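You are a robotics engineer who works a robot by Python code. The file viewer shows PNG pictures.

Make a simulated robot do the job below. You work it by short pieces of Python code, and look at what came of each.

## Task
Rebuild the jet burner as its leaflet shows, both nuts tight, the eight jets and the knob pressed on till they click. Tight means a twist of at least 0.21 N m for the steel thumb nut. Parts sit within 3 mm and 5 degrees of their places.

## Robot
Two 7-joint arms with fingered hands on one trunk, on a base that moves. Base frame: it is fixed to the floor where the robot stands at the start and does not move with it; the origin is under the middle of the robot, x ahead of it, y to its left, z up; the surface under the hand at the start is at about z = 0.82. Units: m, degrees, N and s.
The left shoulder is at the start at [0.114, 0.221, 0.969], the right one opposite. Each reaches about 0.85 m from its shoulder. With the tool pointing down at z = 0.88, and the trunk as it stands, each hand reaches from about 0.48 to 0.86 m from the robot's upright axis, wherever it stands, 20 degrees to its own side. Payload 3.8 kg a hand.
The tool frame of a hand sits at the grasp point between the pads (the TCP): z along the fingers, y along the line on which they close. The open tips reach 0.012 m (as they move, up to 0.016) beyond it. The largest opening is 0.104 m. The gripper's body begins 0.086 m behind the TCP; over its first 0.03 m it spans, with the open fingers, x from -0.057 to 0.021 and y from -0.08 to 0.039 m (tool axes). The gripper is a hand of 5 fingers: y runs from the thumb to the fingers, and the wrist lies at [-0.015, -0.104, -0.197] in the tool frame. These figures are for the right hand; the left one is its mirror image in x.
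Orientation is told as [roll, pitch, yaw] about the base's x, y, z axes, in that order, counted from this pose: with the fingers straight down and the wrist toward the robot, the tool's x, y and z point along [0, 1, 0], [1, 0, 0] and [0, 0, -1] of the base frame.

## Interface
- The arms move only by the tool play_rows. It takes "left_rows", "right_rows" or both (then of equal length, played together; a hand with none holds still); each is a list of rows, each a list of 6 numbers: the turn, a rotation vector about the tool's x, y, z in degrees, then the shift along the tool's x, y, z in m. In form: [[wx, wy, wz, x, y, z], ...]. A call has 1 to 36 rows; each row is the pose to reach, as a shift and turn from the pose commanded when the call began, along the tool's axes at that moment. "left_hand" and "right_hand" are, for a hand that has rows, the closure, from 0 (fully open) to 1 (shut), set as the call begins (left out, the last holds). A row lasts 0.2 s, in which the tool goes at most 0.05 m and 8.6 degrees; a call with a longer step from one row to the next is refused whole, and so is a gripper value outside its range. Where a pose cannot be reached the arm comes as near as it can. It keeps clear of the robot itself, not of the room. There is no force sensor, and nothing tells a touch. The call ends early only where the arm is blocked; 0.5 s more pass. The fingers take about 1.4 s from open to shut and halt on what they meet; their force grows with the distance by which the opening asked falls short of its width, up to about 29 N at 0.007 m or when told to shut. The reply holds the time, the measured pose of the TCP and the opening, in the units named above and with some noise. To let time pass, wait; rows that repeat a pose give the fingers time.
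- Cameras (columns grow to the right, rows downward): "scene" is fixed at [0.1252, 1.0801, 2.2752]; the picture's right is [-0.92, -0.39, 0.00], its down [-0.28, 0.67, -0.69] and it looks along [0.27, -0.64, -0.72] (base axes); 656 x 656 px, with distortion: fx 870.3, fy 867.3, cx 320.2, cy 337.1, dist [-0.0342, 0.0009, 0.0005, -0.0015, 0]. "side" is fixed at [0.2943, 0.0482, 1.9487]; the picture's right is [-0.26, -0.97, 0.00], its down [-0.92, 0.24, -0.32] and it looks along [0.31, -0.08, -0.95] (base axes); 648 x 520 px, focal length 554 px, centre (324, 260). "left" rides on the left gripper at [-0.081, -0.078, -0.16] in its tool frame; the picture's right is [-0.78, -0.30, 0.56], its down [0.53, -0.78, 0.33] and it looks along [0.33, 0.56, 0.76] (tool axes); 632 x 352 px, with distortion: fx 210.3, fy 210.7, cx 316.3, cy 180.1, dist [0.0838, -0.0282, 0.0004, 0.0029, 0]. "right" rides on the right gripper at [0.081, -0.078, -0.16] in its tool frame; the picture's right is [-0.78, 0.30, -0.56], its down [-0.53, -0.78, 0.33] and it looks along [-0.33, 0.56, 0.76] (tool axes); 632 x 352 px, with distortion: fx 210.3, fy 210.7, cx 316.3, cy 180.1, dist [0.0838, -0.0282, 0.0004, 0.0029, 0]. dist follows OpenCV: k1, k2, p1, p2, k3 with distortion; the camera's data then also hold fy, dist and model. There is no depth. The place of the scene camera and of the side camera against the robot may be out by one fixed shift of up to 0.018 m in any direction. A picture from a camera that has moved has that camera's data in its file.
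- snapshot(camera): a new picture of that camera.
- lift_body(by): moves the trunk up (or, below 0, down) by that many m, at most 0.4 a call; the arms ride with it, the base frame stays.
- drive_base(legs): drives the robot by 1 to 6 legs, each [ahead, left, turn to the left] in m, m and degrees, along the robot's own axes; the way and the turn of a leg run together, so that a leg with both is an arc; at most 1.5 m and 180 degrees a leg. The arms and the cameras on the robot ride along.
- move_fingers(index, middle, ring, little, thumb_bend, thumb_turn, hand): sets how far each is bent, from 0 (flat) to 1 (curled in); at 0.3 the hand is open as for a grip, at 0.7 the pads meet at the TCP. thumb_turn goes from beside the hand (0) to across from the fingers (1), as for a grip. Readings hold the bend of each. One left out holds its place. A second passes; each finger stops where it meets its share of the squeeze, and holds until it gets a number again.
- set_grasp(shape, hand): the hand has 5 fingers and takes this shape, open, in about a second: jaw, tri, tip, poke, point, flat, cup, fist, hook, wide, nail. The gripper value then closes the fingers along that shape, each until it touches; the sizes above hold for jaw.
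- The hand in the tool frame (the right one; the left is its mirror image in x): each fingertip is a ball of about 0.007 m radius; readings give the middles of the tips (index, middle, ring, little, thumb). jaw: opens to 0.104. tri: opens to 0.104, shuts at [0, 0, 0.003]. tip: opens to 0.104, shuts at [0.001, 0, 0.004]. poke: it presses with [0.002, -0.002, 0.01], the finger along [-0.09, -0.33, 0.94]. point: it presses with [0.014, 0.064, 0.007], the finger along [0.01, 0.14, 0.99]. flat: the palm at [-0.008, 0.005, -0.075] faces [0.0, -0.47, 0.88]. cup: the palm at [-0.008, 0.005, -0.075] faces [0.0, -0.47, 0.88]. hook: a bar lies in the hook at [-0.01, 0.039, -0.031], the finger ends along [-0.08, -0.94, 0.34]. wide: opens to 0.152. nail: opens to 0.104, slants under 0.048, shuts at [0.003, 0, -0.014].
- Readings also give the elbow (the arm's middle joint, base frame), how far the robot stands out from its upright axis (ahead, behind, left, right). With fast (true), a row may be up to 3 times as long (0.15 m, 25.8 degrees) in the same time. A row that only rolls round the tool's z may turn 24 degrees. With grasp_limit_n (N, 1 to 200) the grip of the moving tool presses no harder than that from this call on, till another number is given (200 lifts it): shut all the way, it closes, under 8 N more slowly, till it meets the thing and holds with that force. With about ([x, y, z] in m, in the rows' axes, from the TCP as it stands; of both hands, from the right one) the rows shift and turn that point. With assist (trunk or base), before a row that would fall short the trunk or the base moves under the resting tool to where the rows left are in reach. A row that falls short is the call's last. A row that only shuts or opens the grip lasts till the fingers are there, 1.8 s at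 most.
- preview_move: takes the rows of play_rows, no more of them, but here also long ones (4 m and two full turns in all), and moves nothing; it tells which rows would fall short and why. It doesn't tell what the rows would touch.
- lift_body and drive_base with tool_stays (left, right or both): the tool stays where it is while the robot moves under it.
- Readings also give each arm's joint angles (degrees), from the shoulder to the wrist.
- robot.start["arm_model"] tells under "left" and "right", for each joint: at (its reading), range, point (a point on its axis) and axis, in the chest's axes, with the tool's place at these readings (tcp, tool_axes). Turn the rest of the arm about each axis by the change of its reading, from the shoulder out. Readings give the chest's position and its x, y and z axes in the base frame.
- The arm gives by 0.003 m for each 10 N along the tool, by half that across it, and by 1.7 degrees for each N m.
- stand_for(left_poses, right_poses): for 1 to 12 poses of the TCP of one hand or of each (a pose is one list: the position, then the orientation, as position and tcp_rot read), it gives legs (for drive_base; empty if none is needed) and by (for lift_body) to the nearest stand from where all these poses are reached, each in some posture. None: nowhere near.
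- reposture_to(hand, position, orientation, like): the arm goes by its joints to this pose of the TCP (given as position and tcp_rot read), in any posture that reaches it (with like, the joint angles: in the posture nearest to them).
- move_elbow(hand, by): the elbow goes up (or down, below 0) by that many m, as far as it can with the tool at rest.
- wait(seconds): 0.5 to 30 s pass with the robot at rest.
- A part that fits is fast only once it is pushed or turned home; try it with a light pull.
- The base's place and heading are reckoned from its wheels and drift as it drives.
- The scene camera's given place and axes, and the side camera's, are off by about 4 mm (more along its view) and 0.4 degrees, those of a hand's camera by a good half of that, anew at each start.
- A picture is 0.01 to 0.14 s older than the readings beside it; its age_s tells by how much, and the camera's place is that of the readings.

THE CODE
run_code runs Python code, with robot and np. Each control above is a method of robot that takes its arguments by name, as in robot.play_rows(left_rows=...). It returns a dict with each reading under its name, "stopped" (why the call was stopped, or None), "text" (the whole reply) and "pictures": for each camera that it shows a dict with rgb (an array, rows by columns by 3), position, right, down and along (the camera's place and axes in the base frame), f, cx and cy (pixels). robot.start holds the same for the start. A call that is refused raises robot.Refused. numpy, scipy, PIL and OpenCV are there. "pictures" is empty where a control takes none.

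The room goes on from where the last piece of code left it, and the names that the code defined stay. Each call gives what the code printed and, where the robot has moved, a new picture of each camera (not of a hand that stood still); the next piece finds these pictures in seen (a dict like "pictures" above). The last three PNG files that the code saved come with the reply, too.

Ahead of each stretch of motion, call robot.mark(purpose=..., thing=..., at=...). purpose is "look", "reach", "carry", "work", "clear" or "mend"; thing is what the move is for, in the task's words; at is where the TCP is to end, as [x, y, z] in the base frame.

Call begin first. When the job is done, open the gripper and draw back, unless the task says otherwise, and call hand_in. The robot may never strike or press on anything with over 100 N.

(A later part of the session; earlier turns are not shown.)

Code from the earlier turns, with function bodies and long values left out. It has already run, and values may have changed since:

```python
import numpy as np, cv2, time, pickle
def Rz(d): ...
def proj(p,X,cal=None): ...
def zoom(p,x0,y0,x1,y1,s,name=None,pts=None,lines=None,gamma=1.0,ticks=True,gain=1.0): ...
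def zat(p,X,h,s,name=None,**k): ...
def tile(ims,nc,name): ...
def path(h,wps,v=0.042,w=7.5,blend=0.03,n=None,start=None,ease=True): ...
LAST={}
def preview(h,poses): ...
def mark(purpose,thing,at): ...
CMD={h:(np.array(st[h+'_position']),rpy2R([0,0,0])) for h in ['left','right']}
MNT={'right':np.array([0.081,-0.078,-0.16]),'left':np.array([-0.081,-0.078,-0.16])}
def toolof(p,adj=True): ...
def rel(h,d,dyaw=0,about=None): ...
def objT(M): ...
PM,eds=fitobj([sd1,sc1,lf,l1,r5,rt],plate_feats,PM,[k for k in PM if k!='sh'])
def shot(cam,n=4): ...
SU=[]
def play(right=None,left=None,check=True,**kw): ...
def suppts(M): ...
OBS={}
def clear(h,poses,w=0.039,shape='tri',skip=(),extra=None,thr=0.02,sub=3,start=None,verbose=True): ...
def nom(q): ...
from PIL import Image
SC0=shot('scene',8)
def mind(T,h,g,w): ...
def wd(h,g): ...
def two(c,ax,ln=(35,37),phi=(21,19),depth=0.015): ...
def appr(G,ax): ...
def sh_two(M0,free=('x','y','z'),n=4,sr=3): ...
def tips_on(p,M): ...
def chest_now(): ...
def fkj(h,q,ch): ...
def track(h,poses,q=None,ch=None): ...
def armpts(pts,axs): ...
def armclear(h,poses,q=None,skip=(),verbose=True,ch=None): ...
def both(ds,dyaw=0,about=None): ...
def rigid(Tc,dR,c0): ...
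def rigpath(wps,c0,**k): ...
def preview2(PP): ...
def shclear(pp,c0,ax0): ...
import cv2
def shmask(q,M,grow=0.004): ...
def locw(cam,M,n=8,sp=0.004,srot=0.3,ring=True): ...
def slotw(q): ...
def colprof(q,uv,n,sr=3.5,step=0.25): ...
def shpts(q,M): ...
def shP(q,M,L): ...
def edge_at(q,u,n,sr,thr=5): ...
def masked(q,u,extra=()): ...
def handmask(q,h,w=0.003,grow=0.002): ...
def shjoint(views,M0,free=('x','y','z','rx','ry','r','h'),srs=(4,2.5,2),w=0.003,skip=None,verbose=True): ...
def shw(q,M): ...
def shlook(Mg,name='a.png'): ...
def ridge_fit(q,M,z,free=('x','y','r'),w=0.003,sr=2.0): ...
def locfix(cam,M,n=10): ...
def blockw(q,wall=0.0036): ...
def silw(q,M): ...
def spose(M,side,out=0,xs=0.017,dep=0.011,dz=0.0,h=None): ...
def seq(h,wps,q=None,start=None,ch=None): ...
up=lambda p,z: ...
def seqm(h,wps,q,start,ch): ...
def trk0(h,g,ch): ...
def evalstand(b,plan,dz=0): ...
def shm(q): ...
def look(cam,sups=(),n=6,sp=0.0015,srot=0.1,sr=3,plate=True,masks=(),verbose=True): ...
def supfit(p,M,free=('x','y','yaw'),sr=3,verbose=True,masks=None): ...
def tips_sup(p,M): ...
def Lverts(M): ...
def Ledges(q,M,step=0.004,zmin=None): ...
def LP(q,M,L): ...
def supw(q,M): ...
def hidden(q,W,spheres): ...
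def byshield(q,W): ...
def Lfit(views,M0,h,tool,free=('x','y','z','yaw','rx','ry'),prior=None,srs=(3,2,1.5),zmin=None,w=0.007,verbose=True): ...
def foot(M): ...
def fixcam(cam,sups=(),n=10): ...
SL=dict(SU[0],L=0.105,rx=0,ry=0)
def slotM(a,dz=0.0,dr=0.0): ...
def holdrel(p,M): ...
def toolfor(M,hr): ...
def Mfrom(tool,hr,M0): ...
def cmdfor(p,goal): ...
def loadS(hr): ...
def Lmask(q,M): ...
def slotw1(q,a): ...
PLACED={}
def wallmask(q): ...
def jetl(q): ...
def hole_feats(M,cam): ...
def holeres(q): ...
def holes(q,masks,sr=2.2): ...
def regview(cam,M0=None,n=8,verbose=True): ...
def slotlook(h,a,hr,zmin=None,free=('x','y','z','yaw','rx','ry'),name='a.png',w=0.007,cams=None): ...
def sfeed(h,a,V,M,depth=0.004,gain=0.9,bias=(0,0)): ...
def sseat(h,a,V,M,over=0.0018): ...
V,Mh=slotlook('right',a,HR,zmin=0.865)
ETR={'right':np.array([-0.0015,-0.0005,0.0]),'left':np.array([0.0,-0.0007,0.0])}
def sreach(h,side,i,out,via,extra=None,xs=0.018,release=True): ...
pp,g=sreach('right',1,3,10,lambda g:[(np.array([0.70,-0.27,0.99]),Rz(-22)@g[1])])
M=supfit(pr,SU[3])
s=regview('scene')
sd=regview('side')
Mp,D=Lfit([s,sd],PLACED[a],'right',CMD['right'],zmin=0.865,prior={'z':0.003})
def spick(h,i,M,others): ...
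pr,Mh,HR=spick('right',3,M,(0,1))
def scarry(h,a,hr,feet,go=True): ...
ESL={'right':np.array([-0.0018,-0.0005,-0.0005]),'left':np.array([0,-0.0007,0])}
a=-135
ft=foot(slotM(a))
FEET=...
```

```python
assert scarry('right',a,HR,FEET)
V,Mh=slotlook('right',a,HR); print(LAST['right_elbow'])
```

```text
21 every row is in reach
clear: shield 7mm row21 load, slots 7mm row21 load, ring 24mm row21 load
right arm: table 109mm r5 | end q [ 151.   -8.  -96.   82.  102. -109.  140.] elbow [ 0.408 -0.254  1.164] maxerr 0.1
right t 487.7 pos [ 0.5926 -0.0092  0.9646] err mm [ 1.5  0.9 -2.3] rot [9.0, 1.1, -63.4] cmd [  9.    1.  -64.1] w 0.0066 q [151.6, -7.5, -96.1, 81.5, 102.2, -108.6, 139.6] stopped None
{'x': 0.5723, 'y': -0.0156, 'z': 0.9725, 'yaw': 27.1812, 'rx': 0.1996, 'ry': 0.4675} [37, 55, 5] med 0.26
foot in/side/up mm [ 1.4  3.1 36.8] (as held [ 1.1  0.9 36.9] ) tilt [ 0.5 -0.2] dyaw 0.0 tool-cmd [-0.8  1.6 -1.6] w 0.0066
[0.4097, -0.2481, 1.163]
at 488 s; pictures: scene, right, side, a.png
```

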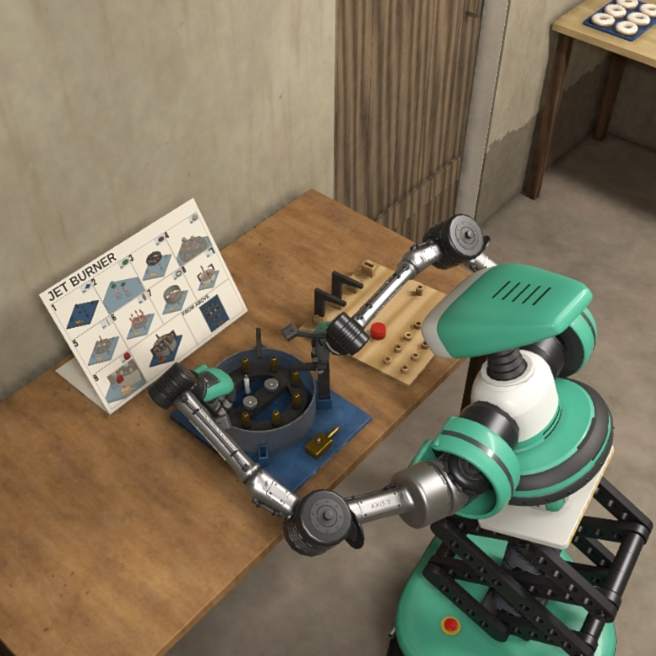

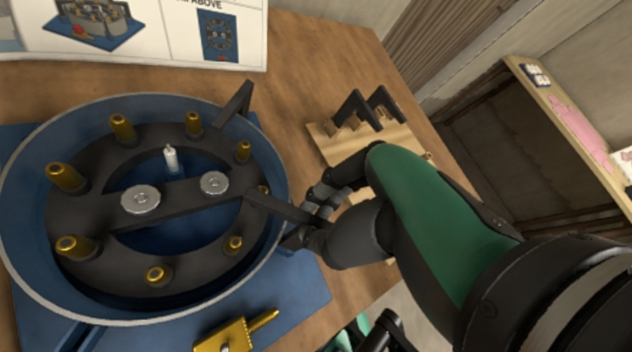

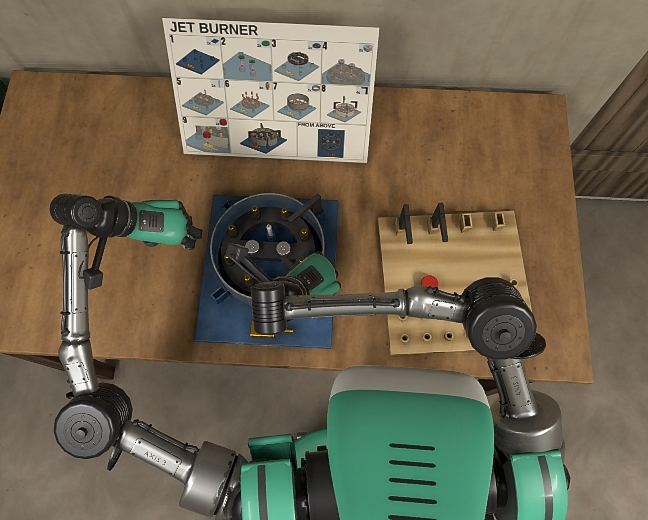

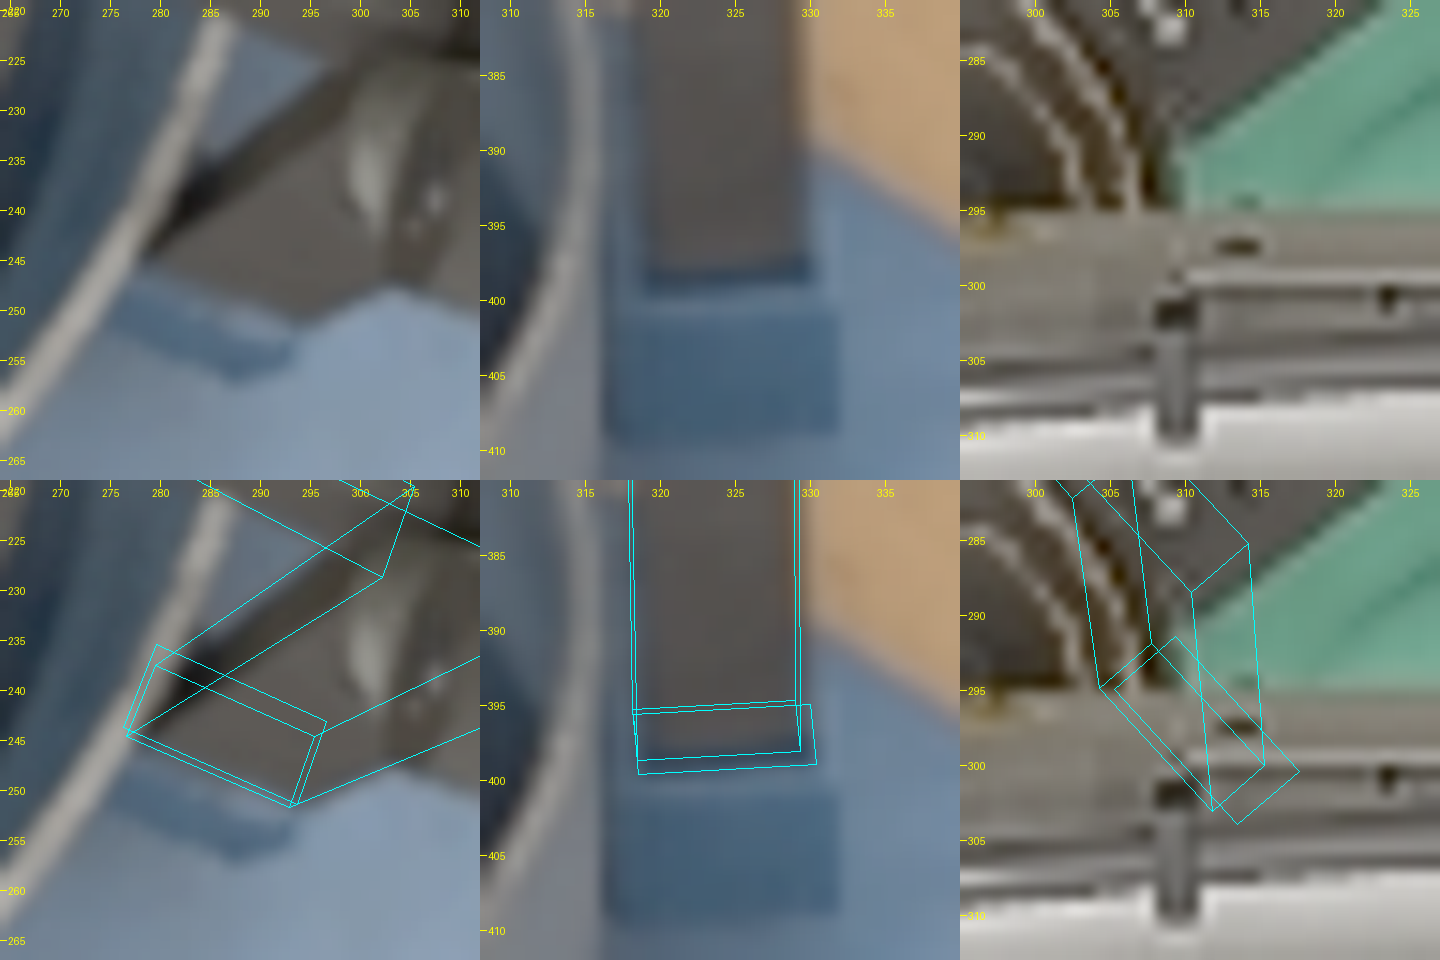

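```python
S=slotM(a); Rs=objT(S)[1]
HR=holdrel(V[0],Mh)
d=Rs@[-0.0005,-0.0030,0]
play(right=[rel('right',d+[0,0,-0.001]),rel('right',d+[0,0,-0.0035])],quiet=True)
V,Mh=slotlook('right',a,HR,cams=('right','scene','left'))
```

```text
{'x': 0.5739, 'y': -0.0192, 'z': 0.9706, 'yaw': 28.6803, 'rx': 2.09, 'ry': 1.1035} [46, 63, 84] med 0.23
foot in/side/up mm [-0.   2.9 34.8] (as held [ 0.   0.7 33.1] ) tilt [ 1.2 -2.1] dyaw 1.5 tool-cmd [-1.6  1.2 -1.8] w 0.0049
at 489 s; pictures: scene, right, side, a.png
```

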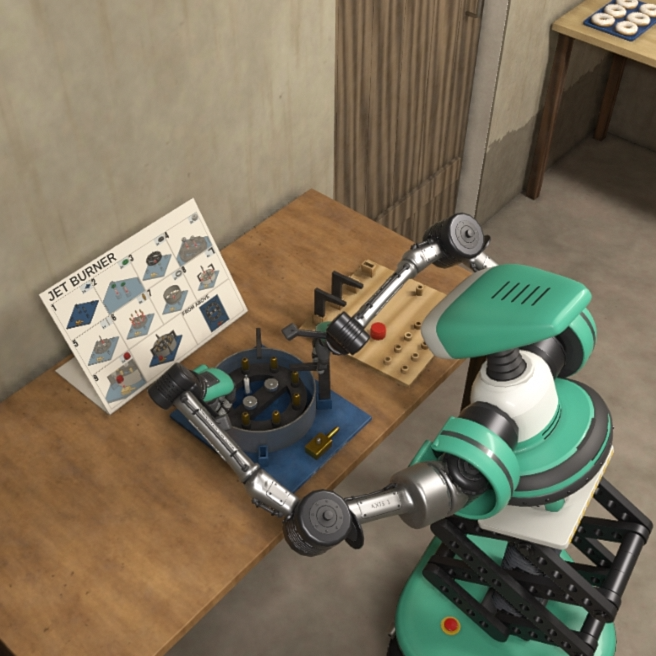

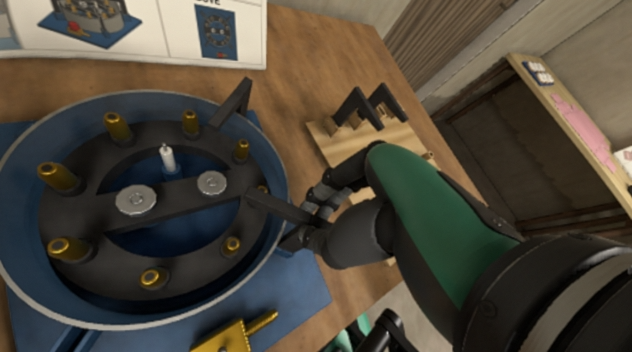

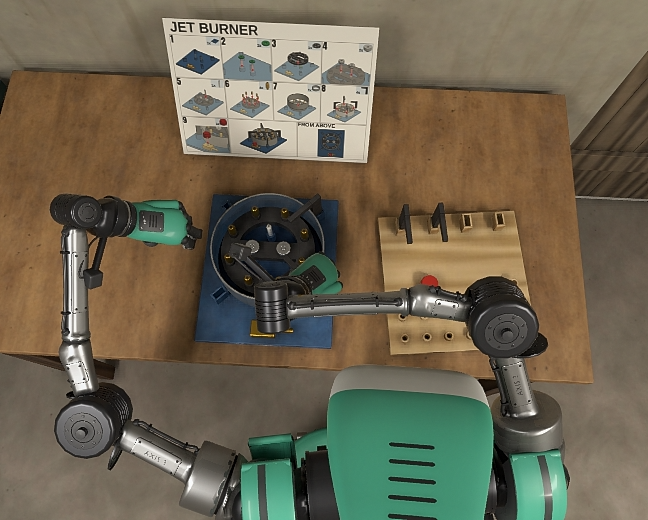

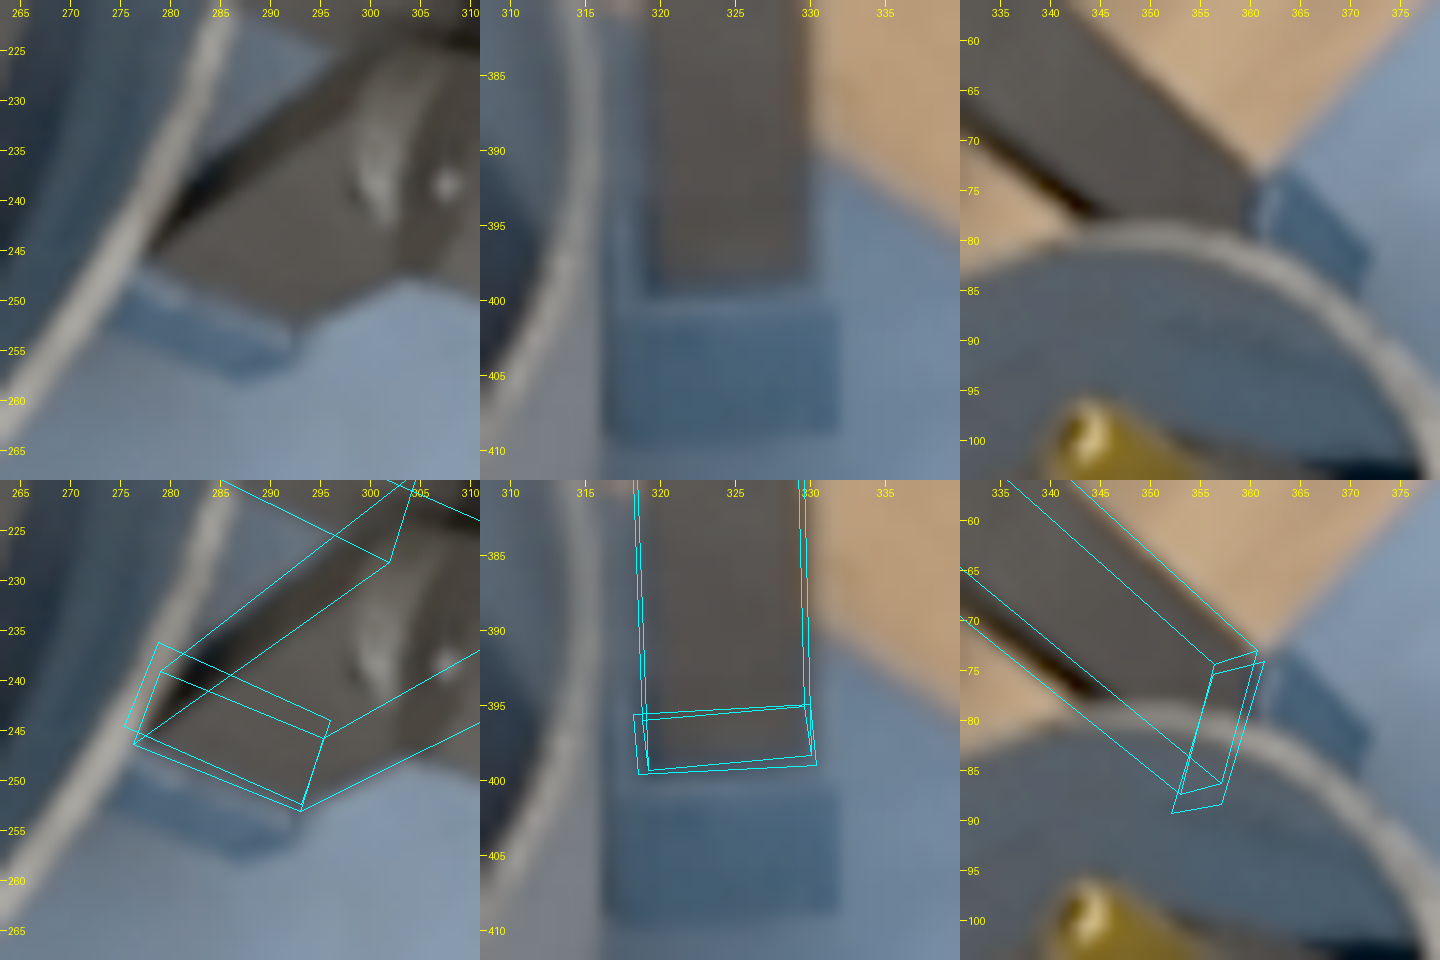

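```python
HR=holdrel(V[0],Mh)
Mgoal=dict(slotM(a,0.0335)); Mt=dict(Mgoal,rx=1.0,ry=0.4,yaw=Mgoal['yaw']+0.5); o_=foot(Mgoal)-foot(Mt); Mt.update(x=Mt['x']+o_[0],y=Mt['y']+o_[1],z=Mt['z']+o_[2])
g=cmdfor(V[0],toolfor(Mt,HR)); print((g[0]-CMD['right'][0])*1e3)
play(right=[up(g,0.0007),g],quiet=True); print(LAST['right_fingertips'])
V,Mh=slotlook('right',a,HR,cams=('right','scene','left'))
```

```text
[-0.5201 -1.7059 -1.1053]
[[0.008, 0.0079, 0.0035], [-0.0093, 0.0096, 0.0042], [-0.0246, -0.0046, -0.0659], [-0.0377, -0.0062, -0.0715], [-0.0014, -0.0133, 0.003]]
{'x': 0.5734, 'y': -0.0212, 'z': 0.9685, 'yaw': 29.586, 'rx': 2.0719, 'ry': -0.6022} [48, 60, 81] med 0.18
foot in/side/up mm [ 1.7  1.6 33.1] (as held [-0.1  0.1 33.5] ) tilt [-0.5 -2.1] dyaw 2.4 tool-cmd [-1.7  1.5 -1.8] w 0.0053
at 489 s; pictures: scene, side, a.png
```

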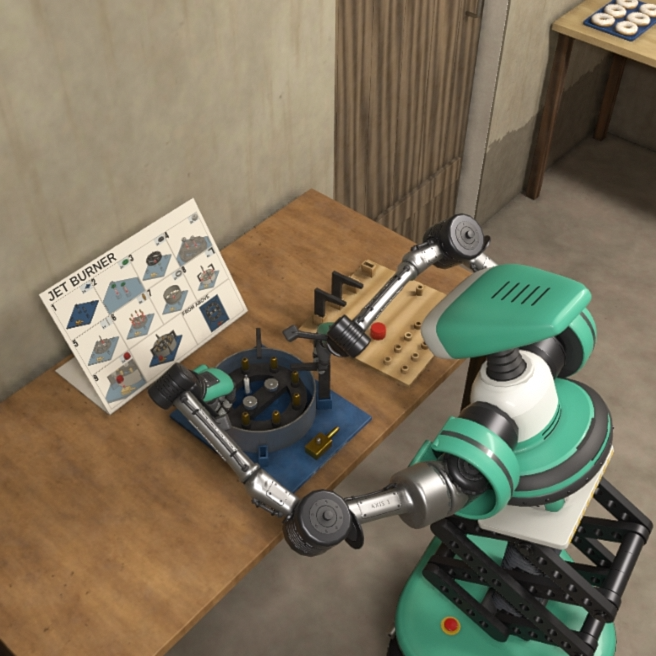

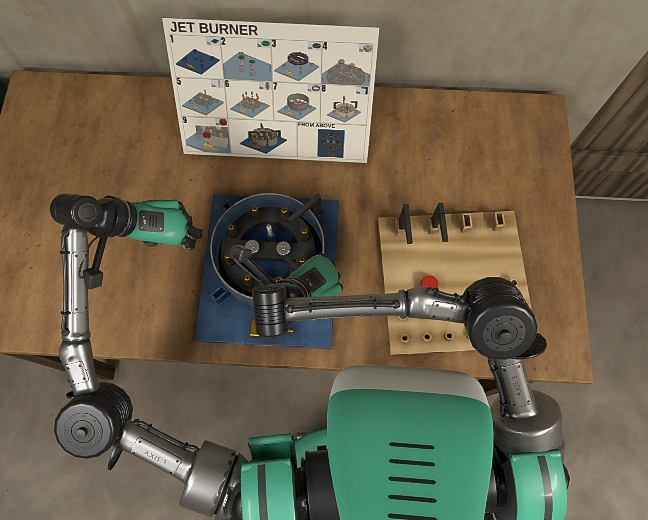

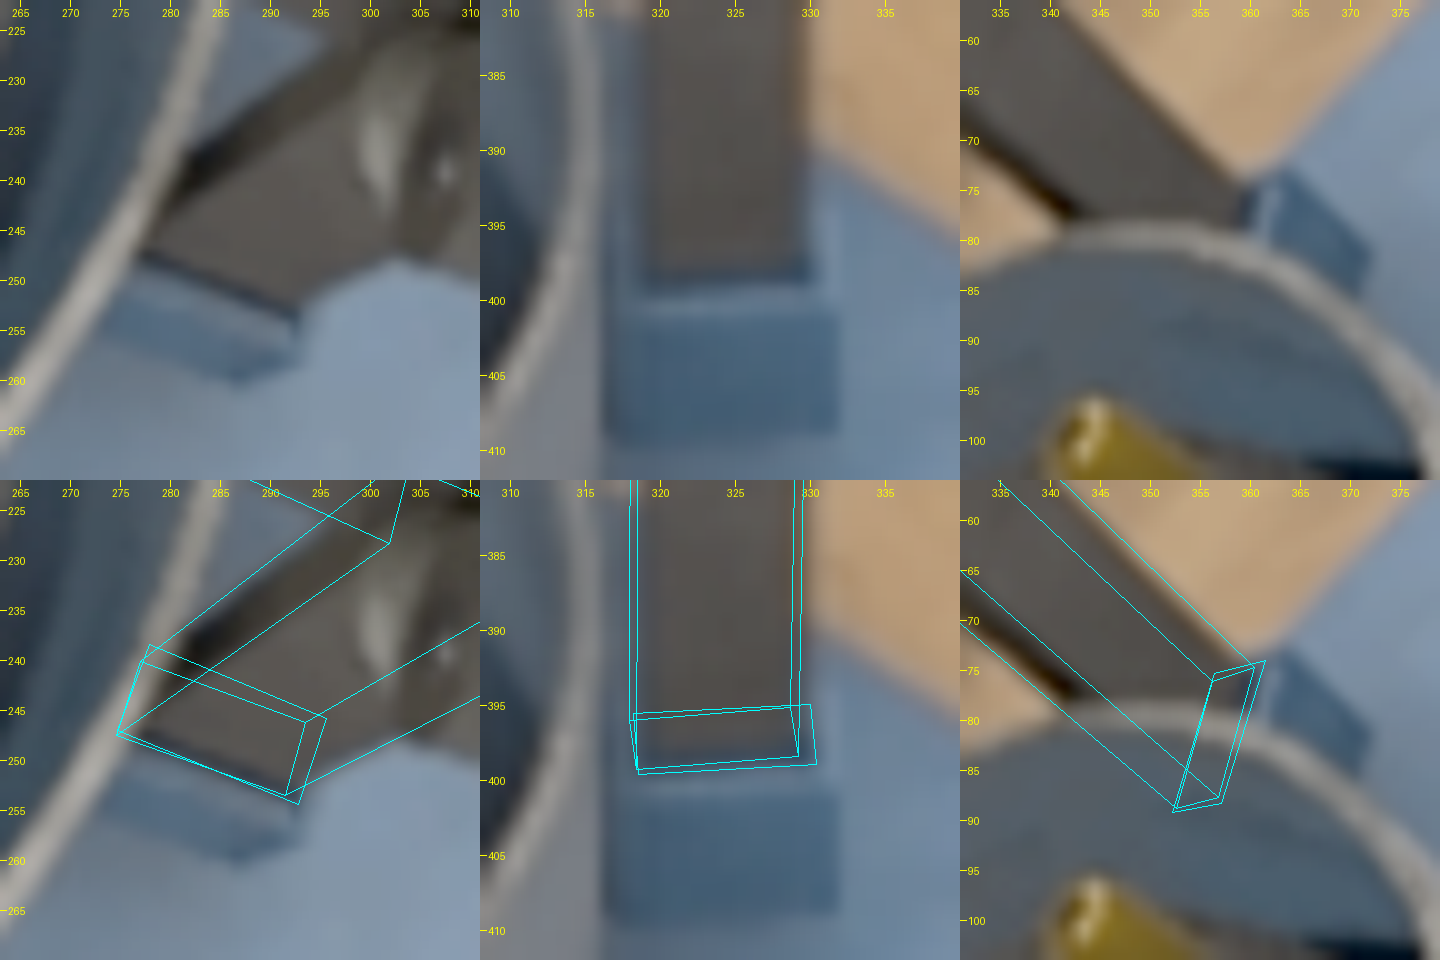

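```python
Mheld=Mfrom(toolof(V[0]),HR,SL)
mark('work','pot support',toolfor(slotM(a),HR)[0])
sfeed('right',a,V,Mheld,bias=(0.0003,0))
V,Mh=slotlook('right',a,HR,zmin=0.868,cams=('right','scene','left'))
```

```text
{'x': 0.5725, 'y': -0.0207, 'z': 0.9669, 'yaw': 28.9679, 'rx': 0.6492, 'ry': -0.7613} [40, 50, 77] med 0.20
foot in/side/up mm [ 1.5 -0.2 31.5] (as held [-0.   0.7 31.2] ) tilt [-0.7 -0.7] dyaw 1.8 tool-cmd [-2.5  1.8  2.5] w 0.006
at 491 s; pictures: scene, side, a.png
```

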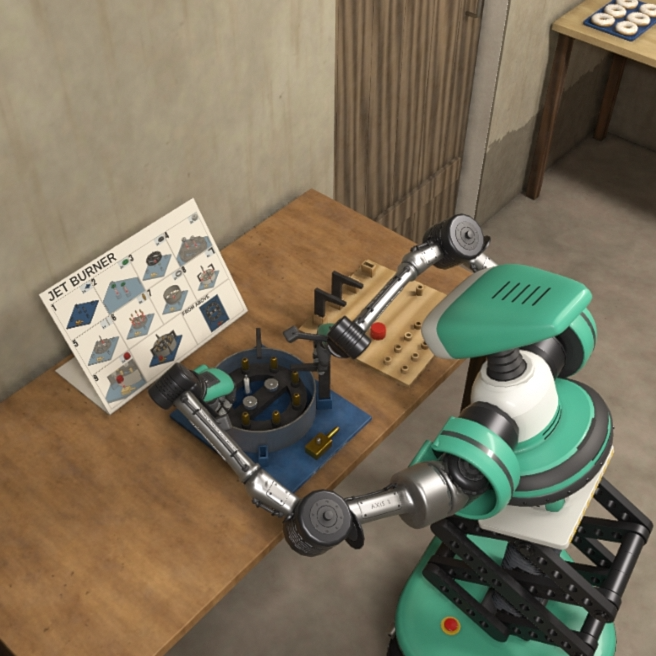

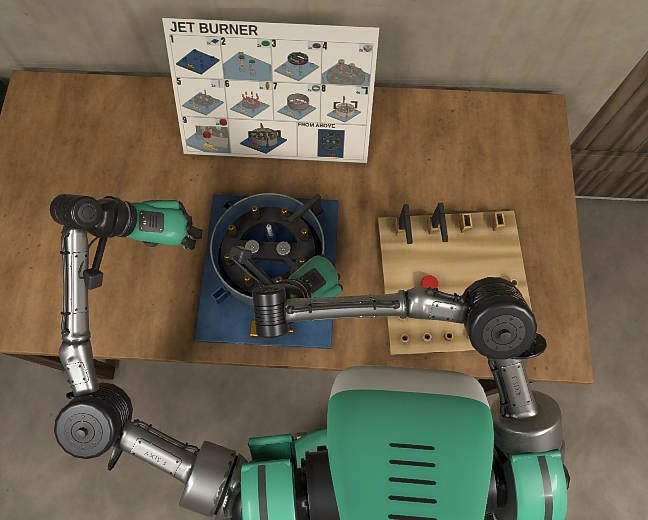

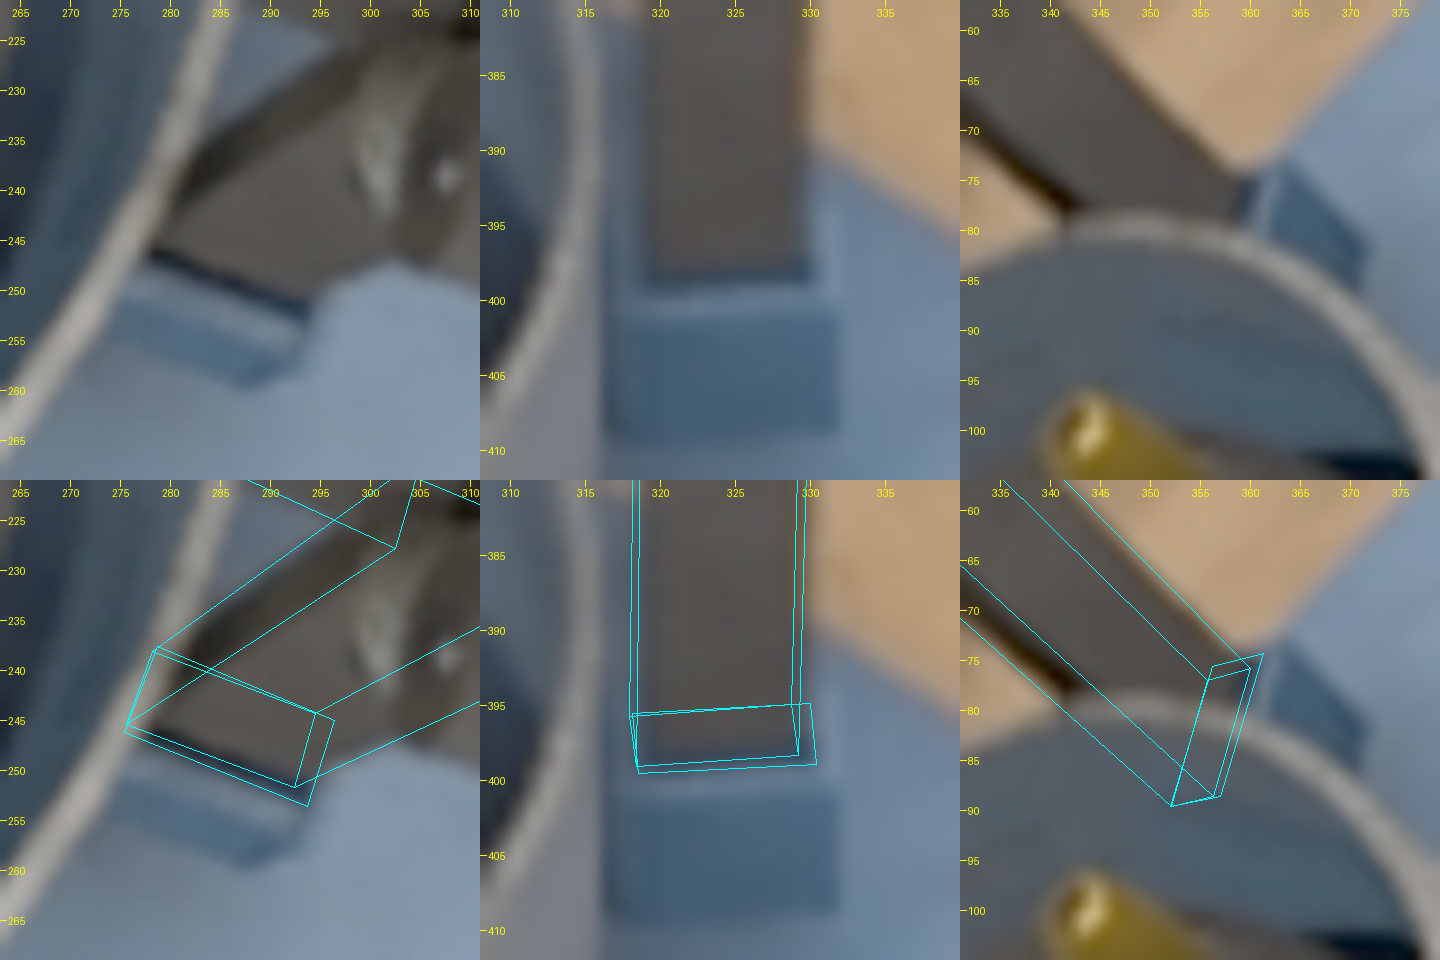

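```python
d=Rs@[0,0.0013,0]
mark('mend','pot support',CMD['right'][0]+d+[0,0,0.0053])
play(right=[rel('right',[0,0,0.004]),rel('right',d*0.5+[0,0,0.0053]),rel('right',d+[0,0,0.0053])],quiet=True)
def gapview(V,a,name='b.png'):
    c=foot(slotM(a))+[0,0,0.031]; ims=[]
    for ln in(0,1):
        for q in V: ims.append(zat(q,c,16 if q['cam'] in MNT else 10,15 if q['cam'] in MNT else 24,None,gamma=0.55,lines=slotw1(q,a) if ln else None))
    tile(ims,len(V),name)
V,Mh=slotlook('right',a,HR,zmin=0.868,cams=('right','scene','left'),name=None); gapview(V,a)
```

```text
{'x': 0.5729, 'y': -0.0193, 'z': 0.9683, 'yaw': 29.8516, 'rx': 0.1373, 'ry': -0.7582} [39, 47, 78] med 0.20
foot in/side/up mm [ 2.5  0.1 32.8] (as held [ 0.3  1.8 32.6] ) tilt [-0.8 -0.2] dyaw 2.7 tool-cmd [-1.9  2.  -1.5] w 0.0061
at 492 s; pictures: scene, side, b.png
```

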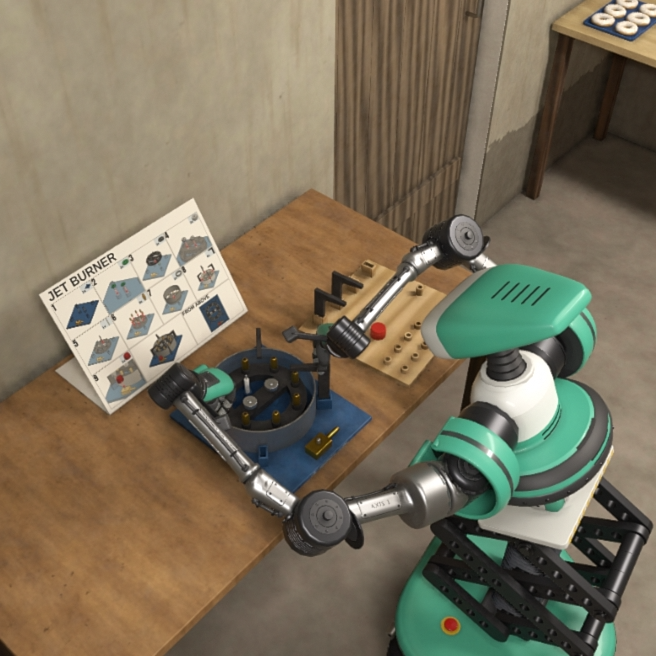

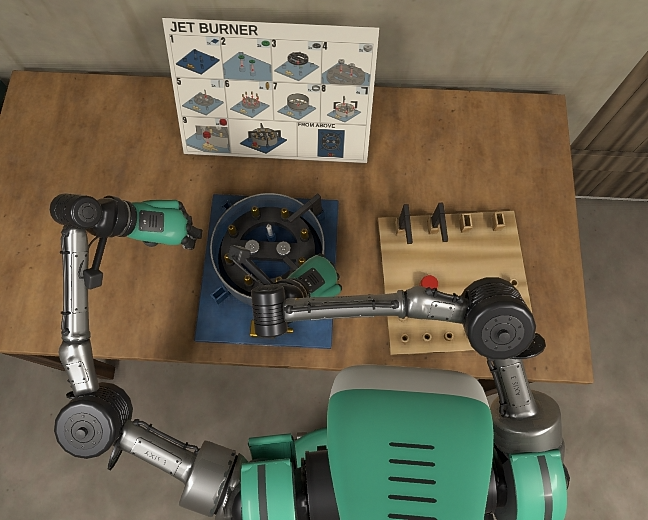

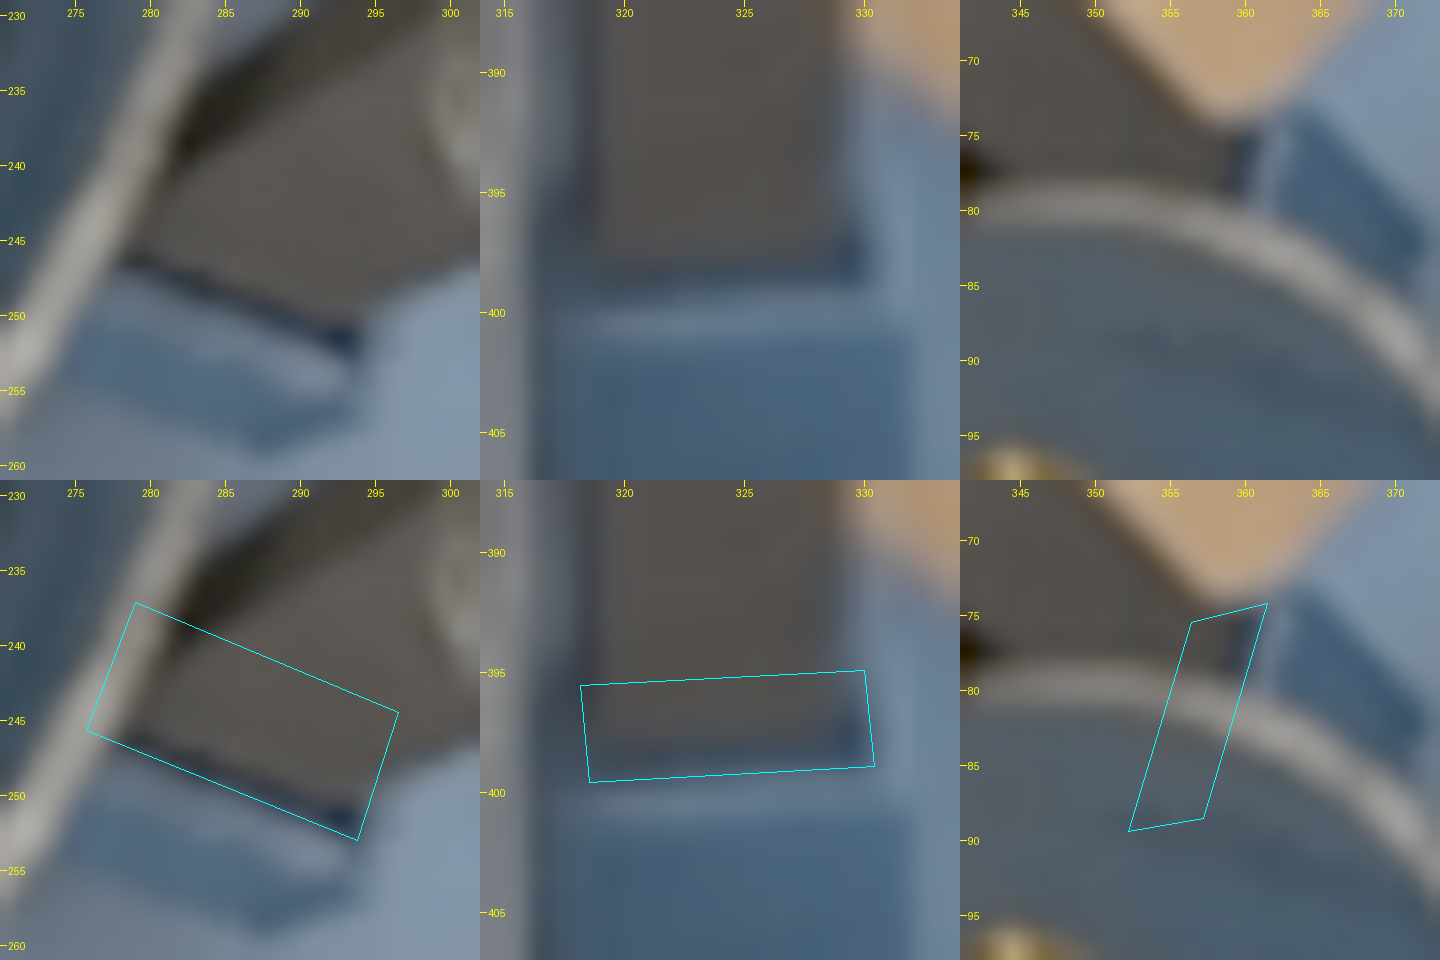

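```python
ab=foot(Mh)+(CMD['right'][0]-toolof(V[0])[0]); d=Rs@[-0.0013,0.0004,0]
mark('work','pot support',toolfor(slotM(a),HR)[0])
play(right=[rel('right',d+[0,0,-z],-2.5,about=ab) for z in(0,0.0002,0.0015,0.003,0.0046)],quiet=True)
V,Mh=slotlook('right',a,HR,zmin=0.868,cams=('right','scene','left'),name=None); gapview(V,a)
```

```text
{'x': 0.5704, 'y': -0.0194, 'z': 0.9671, 'yaw': 26.2152, 'rx': 0.0774, 'ry': -1.364} [40, 51, 78] med 0.18
foot in/side/up mm [ 1.4  0.2 31.8] (as held [-1.4  1.9 31.4] ) tilt [-1.4 -0.1] dyaw -0.9 tool-cmd [-2.3  1.3  2. ] w 0.0058
at 493 s; pictures: scene, side, b.png
```

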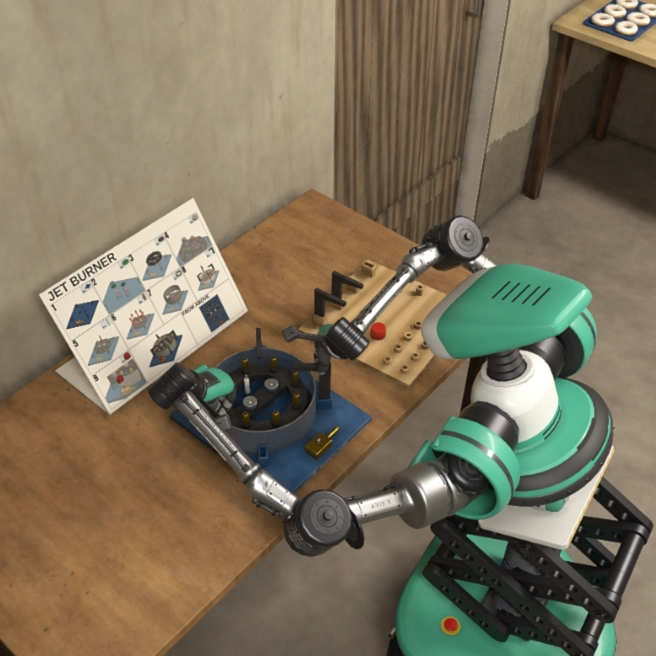

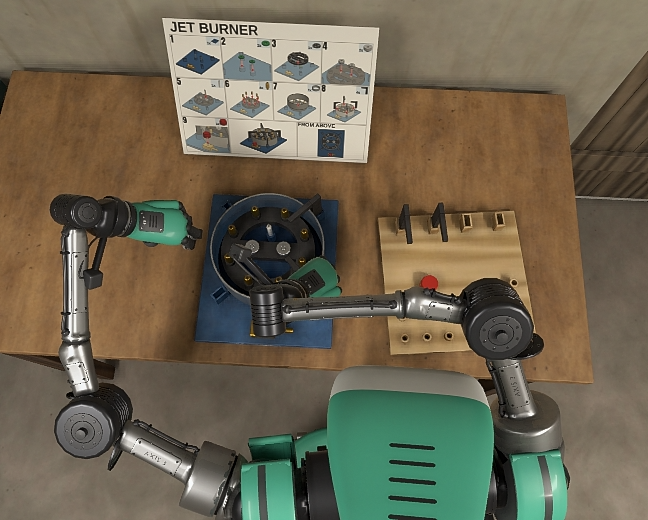

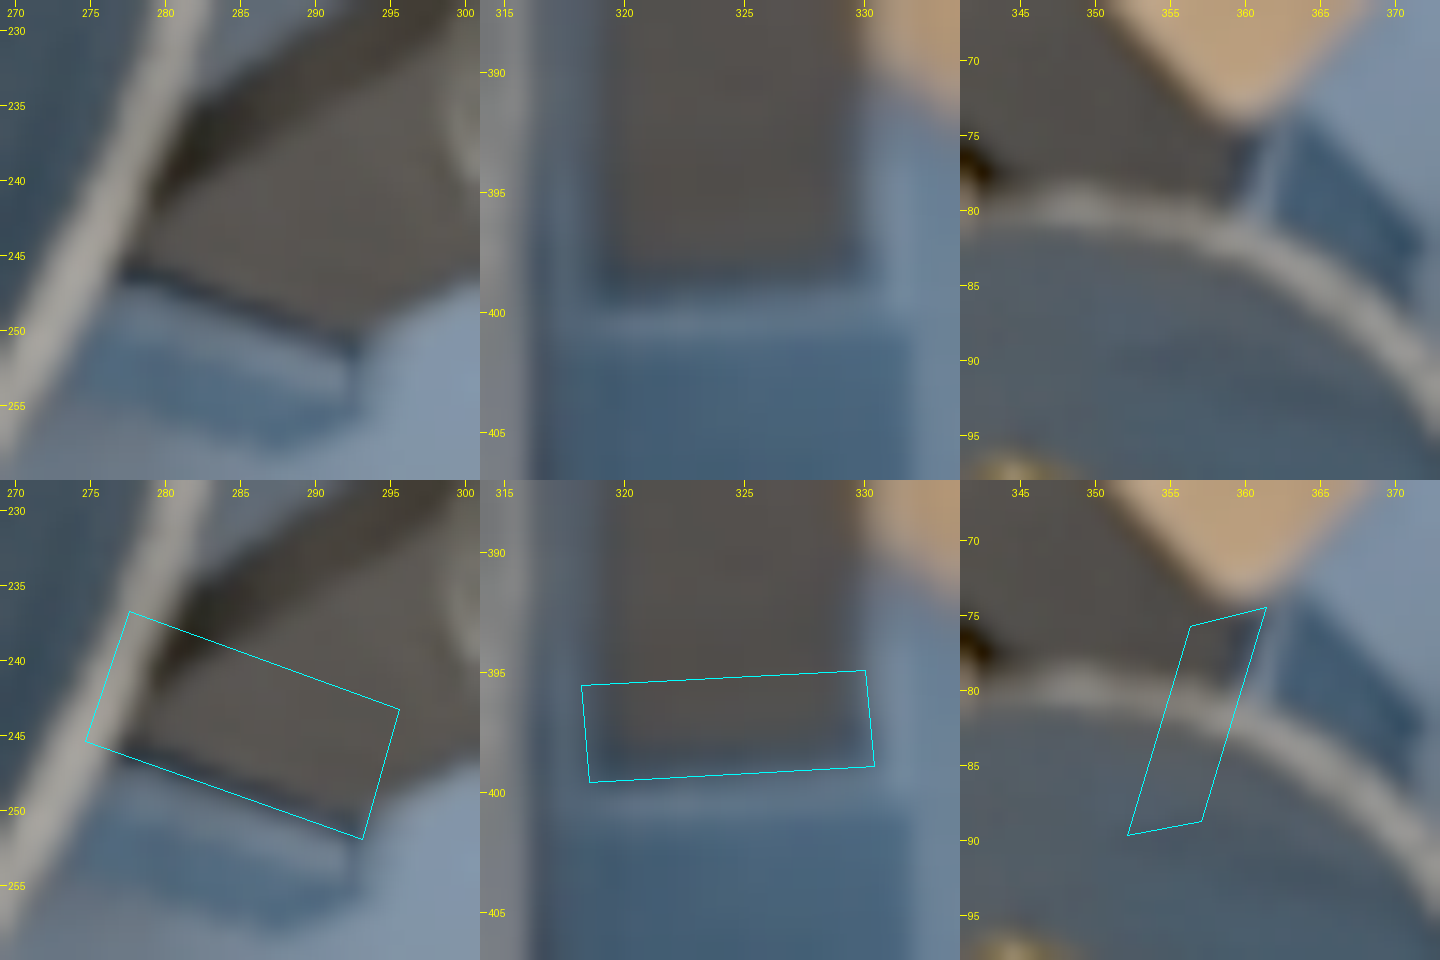

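```python
s=shot('scene',24); pr=regview('right',Mh,n=24)
def rowprof(q,r,x0,x1,c=2): return np.asarray(q['f32'],float)[r,x0:x1,c].round().astype(int)
print('cols',np.arange(314,335))
for r in(396,397,398,399,400): print('empty',r,rowprof(SC0,r,314,335))
for r in(386,390,393,395,396,397,398,399,400): print('now  ',r,rowprof(s,r,314,335))
def rect(q,a,z,name=None,sc=24,R_=0.022):
    """top view of the slot, rectified at height z"""
    xs=np.arange(-R_,R_,0.001/sc); ys=np.arange(-0.014,0.014,0.001/sc); XX,YY=np.meshgrid(xs,ys); S=slotM(a); Rs=objT(S)[1]; c=foot(S)+[0,0,z]
    W=c+np.c_[XX.ravel(),-YY.ravel(),0*XX.ravel()]@Rs.T; u=np.array(proj(q,W)); im=np.asarray(q['f32'],'float32')
    o=cv2.remap(im,u[:,0].reshape(XX.shape).astype('float32'),u[:,1].reshape(XX.shape).astype('float32'),cv2.INTER_CUBIC); o=(np.clip(o/150,0,1)**0.6*255).astype('uint8').copy()
    for sx in(-1,1):
        for sy in(-1,1): cv2.drawMarker(o,(int((sx*PM['ql']/2+R_)*1e3*sc),int((sy*PM['qw']/2+0.014)*1e3*sc)),(0,255,255),cv2.MARKER_CROSS,14,1)
    return Image.fromarray(o)
tile([rect(pr,a,PM['qh'],sc=16),rect(s,a,PM['qh'],sc=16),rect(V[2],a,PM['qh'],sc=16),rect(SC0,a,PM['qh'],sc=16)],2,'a.png')
```

```text
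right adj [-1.8  2.3 -0.5] [ 0.06 -0.07 -0.09] holes [(0, (-0.1, 0.1)), (1, (0.1, 0.1)), (2, (0.2, 0.0)), (3, (0.1, -0.2)), (4, (-0.1, -0.1)), (6, (-0.4, -0.2)), (7, (-0.3, -0.1))]
cols [314 315 316 317 318 319 320 321 322 323 324 325 326 327 328 329 330 331 332 333 334]
empty 396 [ 95  94  85 102  82  54  48  49  48  47  46  46  45  44  42  50  81 104 103 103 104]
empty 397 [ 91  90  83 102  83  50  42  44  44  44  44  44  43  42  40  48  78 103 104 104 106]
empty 398 [ 88  86  81 103  87  54  45  46  51  50  51  54  54  55  57  61  80 100 103 104 105]
empty 399 [ 85  83  77 102  93  72  70  72  78  76  78  82  84  86  91  92  92 100 104 105 104]
empty 400 [ 82  81  76 102 102  96  99  97  99  94  91  88  86  85  87  86  82  85  99 103 104]
now   386 [67 73 54 51 45 34 31 29 29 29 31 32 32 31 27 26 51 64 59 62 65]
now   390 [68 77 56 54 45 32 30 30 29 29 29 29 29 30 30 34 56 71 74 76 72]
now   393 [77 69 52 53 43 31 29 28 28 28 28 28 27 28 31 46 75 92 92 89 84]
now   395 [ 84  67  53  60  46  31  28  28  28  28  28  29  29  30  33  48  81 103  98  96  97]
now   396 [ 79  65  51  59  46  31  29  29  29  30  30  30  31  31  35  48  80 104  99  97  98]
now   397 [ 82  65  47  57  45  31  31  31  31  32  32  32  33  34  37  46  75 102  99  98 101]
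now   398 [ 76  65  47  58  46  34  34  34  36  37  38  41  43  44  49  57  78 103  99  98  99]
now   399 [ 74  67  48  59  55  47  49  52  57  59  62  65  68  69  75  78  88 104 101  99 100]
now   400 [72 68 49 60 64 69 76 77 81 80 81 81 80 79 80 81 84 92 97 98 99]
at 493 s; pictures: a.png
```

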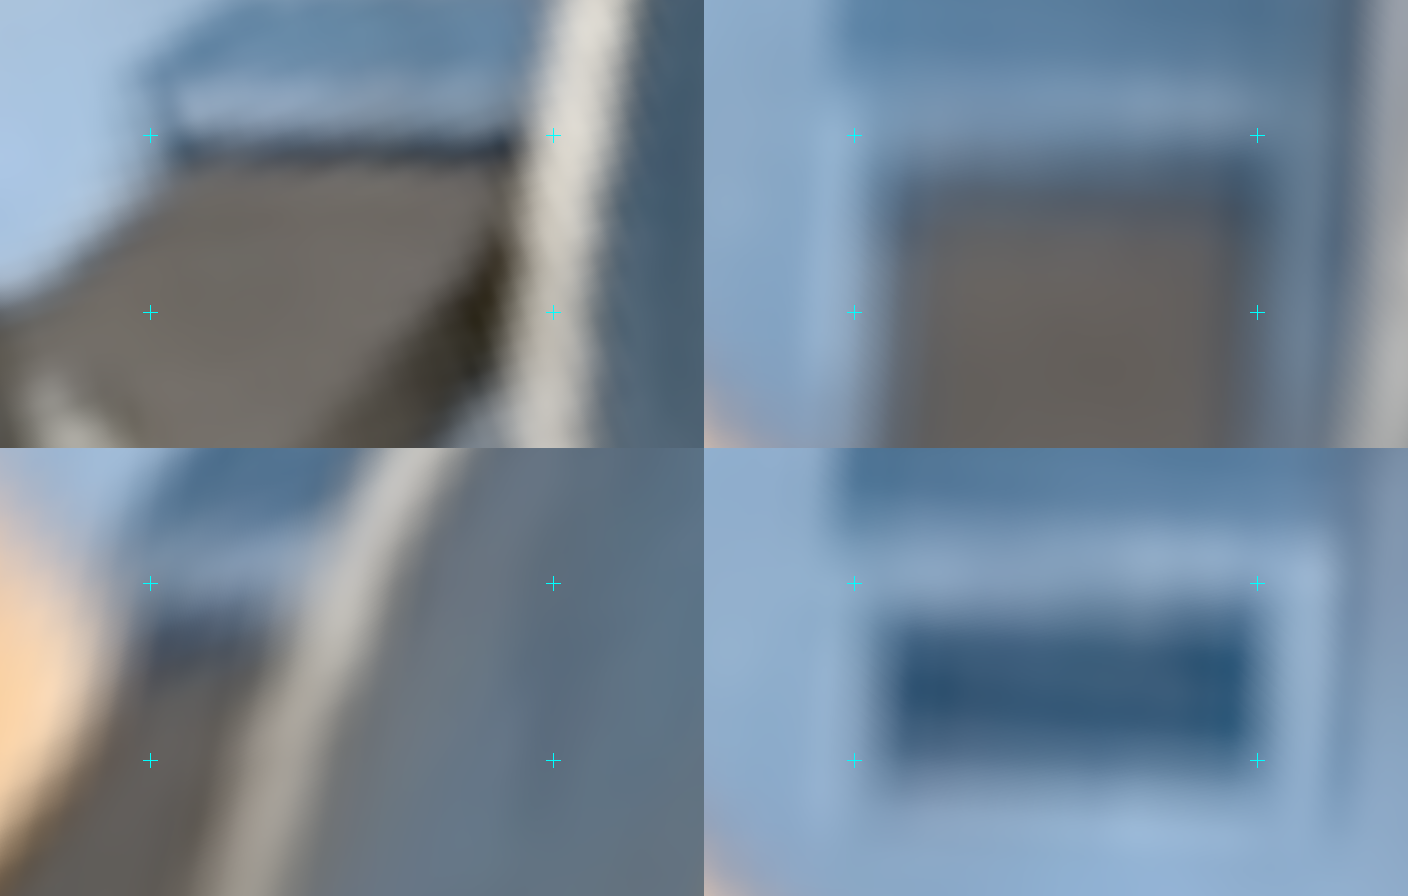

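```python
d=Rs@[-0.0009,0.0001,0]
mark('mend','pot support',toolfor(slotM(a),HR)[0])
play(right=[rel('right',[0,0,0.003]),rel('right',d*0.6+[0,0,0.0038]),rel('right',d+[0,0,0.0036]),rel('right',d+[0,0,0.002]),rel('right',d+[0,0,0.0])],quiet=True)
V,Mh=slotlook('right',a,HR,zmin=0.868,cams=('right','scene','left'),name=None); gapview(V,a)
s=shot('scene',16)
for r in(386,390,393,395,397,398,399): print('now  ',r,rowprof(s,r,314,335))
```

```text
{'x': 0.5692, 'y': -0.0212, 'z': 0.9613, 'yaw': 27.555, 'rx': 1.4085, 'ry': -2.8817} [38, 54, 75] med 0.20
foot in/side/up mm [ 2.2  1.9 26.4] (as held [-2.5  2.3 27.8] ) tilt [-2.9 -1.4] dyaw 0.4 tool-cmd [-2.5  1.5 -1.7] w 0.0054
now   386 [66 72 54 52 48 37 31 30 30 31 32 32 32 32 30 26 42 62 60 63 66]
now   390 [67 75 56 55 46 31 30 29 29 29 29 29 29 30 31 33 52 69 74 75 72]
now   393 [75 68 53 54 43 31 30 29 29 29 29 30 29 29 30 38 68 90 92 89 84]
now   395 [ 83  68  54  63  44  29  29  26  26  27  27  27  27  28  30  42  76 102  98  96  97]
now   397 [ 82  65  49  62  48  30  28  27  27  28  29  30  30  29  33  44  74 100  98  98 100]
now   398 [ 76  64  48  62  51  34  31  32  34  36  38  40  41  41  44  52  76 100  99  99 100]
now   399 [ 73  66  49  62  59  49  49  52  57  59  62  65  67  67  69  72  84 101 100  99 100]
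at 495 s; pictures: scene, right, side, b.png
```

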